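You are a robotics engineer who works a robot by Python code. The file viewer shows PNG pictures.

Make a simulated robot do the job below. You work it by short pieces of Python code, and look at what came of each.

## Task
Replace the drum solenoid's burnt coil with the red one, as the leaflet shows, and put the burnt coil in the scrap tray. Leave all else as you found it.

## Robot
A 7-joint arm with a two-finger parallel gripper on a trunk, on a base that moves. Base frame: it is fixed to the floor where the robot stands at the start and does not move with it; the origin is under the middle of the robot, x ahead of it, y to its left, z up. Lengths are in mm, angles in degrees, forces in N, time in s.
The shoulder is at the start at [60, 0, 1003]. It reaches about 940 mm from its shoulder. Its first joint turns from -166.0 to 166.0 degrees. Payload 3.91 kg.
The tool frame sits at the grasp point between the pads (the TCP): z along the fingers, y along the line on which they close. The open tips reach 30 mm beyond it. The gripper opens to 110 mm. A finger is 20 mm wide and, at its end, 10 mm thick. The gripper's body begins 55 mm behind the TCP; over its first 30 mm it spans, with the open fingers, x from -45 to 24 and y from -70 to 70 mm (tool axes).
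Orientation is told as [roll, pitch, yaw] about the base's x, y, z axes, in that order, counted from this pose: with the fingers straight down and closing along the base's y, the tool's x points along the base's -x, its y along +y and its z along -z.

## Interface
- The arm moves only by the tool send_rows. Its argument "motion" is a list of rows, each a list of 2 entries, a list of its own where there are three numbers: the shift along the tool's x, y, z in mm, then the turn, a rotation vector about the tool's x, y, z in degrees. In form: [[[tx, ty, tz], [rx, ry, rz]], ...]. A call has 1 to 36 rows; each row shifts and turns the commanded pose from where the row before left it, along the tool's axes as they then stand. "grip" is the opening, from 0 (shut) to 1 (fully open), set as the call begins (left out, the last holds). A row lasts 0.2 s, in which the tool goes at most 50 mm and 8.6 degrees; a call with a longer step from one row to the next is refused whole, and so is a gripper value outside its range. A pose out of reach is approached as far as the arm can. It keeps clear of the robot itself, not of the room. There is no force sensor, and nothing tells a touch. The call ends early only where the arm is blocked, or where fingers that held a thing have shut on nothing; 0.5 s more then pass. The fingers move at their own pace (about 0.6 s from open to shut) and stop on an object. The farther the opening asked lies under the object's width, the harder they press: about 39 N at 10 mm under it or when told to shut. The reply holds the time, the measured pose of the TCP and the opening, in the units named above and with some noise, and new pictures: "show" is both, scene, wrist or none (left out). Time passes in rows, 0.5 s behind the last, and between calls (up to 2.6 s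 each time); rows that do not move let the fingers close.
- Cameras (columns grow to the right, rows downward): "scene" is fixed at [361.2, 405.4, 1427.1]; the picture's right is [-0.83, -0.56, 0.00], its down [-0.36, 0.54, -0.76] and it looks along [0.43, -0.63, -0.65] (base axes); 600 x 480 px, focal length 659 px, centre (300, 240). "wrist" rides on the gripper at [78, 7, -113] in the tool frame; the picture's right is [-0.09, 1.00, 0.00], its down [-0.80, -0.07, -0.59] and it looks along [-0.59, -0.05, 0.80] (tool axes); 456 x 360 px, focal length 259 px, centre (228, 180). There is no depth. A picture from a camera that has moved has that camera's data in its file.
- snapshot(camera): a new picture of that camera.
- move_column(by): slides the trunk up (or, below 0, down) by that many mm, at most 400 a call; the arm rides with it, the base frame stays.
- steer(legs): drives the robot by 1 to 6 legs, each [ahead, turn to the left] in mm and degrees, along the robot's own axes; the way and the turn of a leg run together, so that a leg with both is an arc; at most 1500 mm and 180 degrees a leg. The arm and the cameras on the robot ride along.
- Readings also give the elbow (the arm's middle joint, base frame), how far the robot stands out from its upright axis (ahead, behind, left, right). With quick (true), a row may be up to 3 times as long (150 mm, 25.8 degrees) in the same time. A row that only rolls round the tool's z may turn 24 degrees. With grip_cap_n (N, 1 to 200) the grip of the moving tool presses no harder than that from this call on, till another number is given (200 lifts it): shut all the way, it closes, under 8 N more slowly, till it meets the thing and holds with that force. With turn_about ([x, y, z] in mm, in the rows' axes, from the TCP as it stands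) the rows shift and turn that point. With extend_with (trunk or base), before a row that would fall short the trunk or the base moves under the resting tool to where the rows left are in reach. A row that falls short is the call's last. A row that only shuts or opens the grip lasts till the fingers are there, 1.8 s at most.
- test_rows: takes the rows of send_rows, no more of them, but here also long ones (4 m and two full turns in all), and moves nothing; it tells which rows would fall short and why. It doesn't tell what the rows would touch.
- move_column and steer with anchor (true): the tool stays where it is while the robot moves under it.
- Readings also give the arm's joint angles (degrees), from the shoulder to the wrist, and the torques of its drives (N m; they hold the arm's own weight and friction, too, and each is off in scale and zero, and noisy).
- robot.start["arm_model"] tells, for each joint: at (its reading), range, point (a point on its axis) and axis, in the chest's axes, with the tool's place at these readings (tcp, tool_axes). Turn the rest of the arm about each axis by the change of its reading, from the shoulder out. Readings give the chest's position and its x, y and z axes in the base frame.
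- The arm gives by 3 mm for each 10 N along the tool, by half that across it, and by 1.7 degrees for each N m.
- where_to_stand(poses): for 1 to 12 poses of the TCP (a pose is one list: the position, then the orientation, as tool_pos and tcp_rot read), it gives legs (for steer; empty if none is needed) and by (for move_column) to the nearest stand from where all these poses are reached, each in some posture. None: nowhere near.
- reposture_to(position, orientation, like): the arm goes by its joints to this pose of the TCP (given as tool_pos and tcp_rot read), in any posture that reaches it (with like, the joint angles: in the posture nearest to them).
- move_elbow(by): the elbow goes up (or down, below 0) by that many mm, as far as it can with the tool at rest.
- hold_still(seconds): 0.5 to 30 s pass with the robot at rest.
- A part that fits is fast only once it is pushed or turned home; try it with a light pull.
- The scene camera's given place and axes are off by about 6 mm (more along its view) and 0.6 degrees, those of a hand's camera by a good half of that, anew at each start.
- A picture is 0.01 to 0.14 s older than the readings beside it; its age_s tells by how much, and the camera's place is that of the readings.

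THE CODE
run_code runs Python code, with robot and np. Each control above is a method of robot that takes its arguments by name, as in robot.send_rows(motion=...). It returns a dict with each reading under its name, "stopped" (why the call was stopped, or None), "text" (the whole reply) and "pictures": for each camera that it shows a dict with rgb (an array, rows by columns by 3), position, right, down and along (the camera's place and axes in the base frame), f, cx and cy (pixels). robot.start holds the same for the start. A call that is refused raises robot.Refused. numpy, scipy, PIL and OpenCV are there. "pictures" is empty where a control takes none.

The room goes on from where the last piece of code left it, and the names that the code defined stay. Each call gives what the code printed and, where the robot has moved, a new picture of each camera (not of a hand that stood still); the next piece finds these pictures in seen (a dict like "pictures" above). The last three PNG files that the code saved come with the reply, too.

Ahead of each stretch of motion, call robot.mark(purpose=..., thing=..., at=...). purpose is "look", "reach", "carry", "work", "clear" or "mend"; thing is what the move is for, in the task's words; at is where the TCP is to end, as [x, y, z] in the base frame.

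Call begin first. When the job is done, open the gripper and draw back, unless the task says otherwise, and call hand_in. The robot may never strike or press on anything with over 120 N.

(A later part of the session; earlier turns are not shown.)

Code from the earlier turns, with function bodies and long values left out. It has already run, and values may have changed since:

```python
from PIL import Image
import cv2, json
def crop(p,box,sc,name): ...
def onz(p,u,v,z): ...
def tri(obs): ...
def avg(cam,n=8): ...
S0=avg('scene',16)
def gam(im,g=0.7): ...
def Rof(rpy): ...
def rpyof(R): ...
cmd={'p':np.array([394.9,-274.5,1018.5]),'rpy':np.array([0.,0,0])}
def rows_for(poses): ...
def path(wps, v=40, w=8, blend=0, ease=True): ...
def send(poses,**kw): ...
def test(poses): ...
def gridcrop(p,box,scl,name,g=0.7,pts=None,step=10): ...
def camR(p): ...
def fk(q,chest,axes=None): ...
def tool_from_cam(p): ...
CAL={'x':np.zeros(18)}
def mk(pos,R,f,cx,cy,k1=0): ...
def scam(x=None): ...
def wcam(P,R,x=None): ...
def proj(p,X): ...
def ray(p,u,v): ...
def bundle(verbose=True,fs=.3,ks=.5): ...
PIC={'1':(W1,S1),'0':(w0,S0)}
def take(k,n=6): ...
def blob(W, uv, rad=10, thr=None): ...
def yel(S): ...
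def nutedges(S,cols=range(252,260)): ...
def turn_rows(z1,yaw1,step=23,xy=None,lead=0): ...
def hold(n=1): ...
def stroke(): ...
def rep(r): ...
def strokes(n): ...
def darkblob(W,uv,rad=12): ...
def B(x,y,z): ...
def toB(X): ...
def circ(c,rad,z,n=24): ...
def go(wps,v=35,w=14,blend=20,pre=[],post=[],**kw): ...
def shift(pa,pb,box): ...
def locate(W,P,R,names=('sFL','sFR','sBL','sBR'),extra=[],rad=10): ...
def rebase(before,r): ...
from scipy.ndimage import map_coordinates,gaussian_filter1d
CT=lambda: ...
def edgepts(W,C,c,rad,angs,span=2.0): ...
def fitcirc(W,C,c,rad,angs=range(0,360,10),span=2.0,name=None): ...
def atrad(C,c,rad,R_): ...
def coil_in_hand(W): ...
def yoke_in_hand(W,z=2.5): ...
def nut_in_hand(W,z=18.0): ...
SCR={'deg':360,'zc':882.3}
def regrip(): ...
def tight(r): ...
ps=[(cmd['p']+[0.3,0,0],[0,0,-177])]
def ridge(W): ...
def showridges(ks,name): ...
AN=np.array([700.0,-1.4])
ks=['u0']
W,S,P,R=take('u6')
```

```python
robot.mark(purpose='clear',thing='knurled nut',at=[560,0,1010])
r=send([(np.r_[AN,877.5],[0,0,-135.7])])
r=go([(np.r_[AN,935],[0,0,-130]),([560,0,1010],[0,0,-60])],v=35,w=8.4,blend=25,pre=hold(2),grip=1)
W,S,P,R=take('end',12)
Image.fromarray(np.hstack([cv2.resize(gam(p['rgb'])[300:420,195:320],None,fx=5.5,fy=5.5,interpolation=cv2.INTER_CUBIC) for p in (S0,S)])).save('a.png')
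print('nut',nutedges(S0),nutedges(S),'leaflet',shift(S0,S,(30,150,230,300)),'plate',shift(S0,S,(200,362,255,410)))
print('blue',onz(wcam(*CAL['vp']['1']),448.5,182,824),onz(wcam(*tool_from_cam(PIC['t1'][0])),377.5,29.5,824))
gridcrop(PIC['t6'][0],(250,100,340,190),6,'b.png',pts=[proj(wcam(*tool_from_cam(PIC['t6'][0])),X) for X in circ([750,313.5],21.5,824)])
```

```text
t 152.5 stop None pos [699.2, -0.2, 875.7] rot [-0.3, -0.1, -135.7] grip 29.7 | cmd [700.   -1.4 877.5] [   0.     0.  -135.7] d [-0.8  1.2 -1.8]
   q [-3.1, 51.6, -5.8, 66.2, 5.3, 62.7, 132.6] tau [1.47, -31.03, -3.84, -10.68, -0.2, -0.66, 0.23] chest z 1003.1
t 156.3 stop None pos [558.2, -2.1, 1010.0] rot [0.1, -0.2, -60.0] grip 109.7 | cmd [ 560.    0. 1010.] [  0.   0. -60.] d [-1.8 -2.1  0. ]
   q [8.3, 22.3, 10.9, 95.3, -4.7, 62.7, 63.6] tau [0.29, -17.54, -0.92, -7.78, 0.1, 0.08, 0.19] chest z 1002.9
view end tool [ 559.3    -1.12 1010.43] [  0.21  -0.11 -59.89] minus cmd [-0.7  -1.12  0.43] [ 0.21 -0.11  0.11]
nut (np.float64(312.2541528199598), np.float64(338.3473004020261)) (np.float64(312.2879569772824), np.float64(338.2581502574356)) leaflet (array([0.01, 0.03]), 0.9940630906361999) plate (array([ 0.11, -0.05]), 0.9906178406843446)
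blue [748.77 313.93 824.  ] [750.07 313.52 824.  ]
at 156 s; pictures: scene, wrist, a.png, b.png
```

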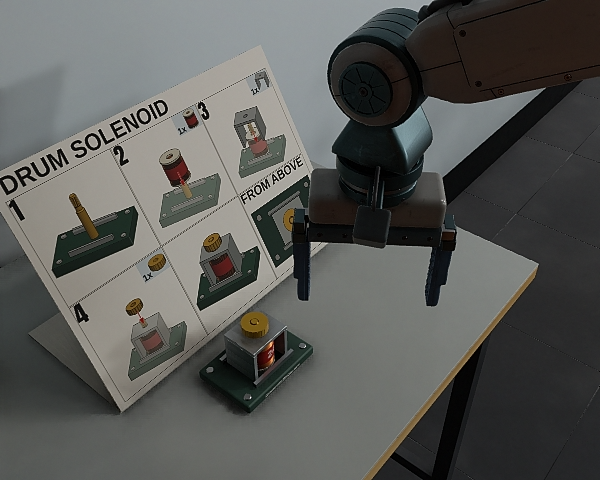

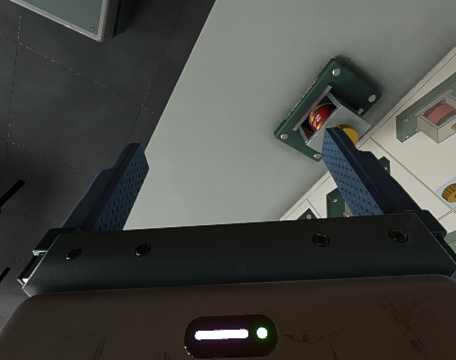

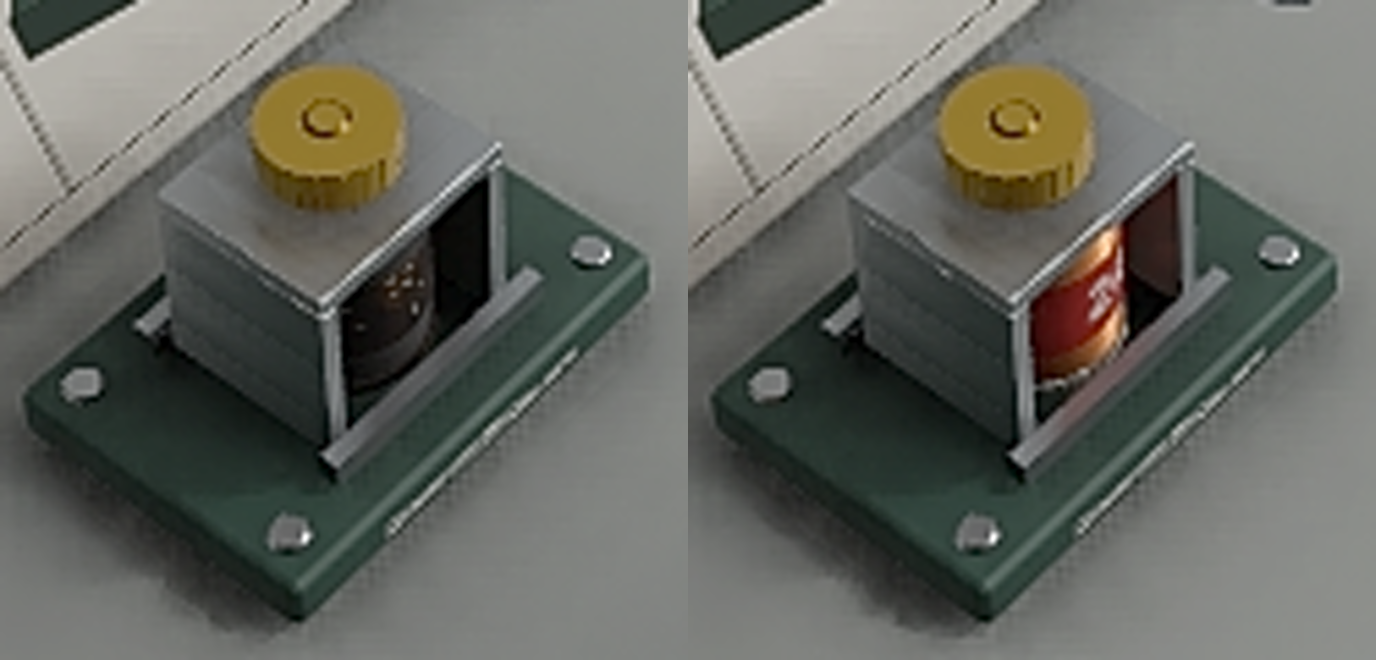

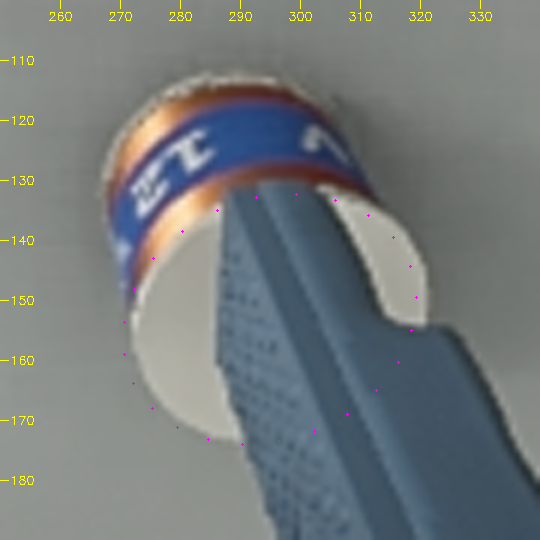

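Request:
hand_in()

```text
Handed in.
```

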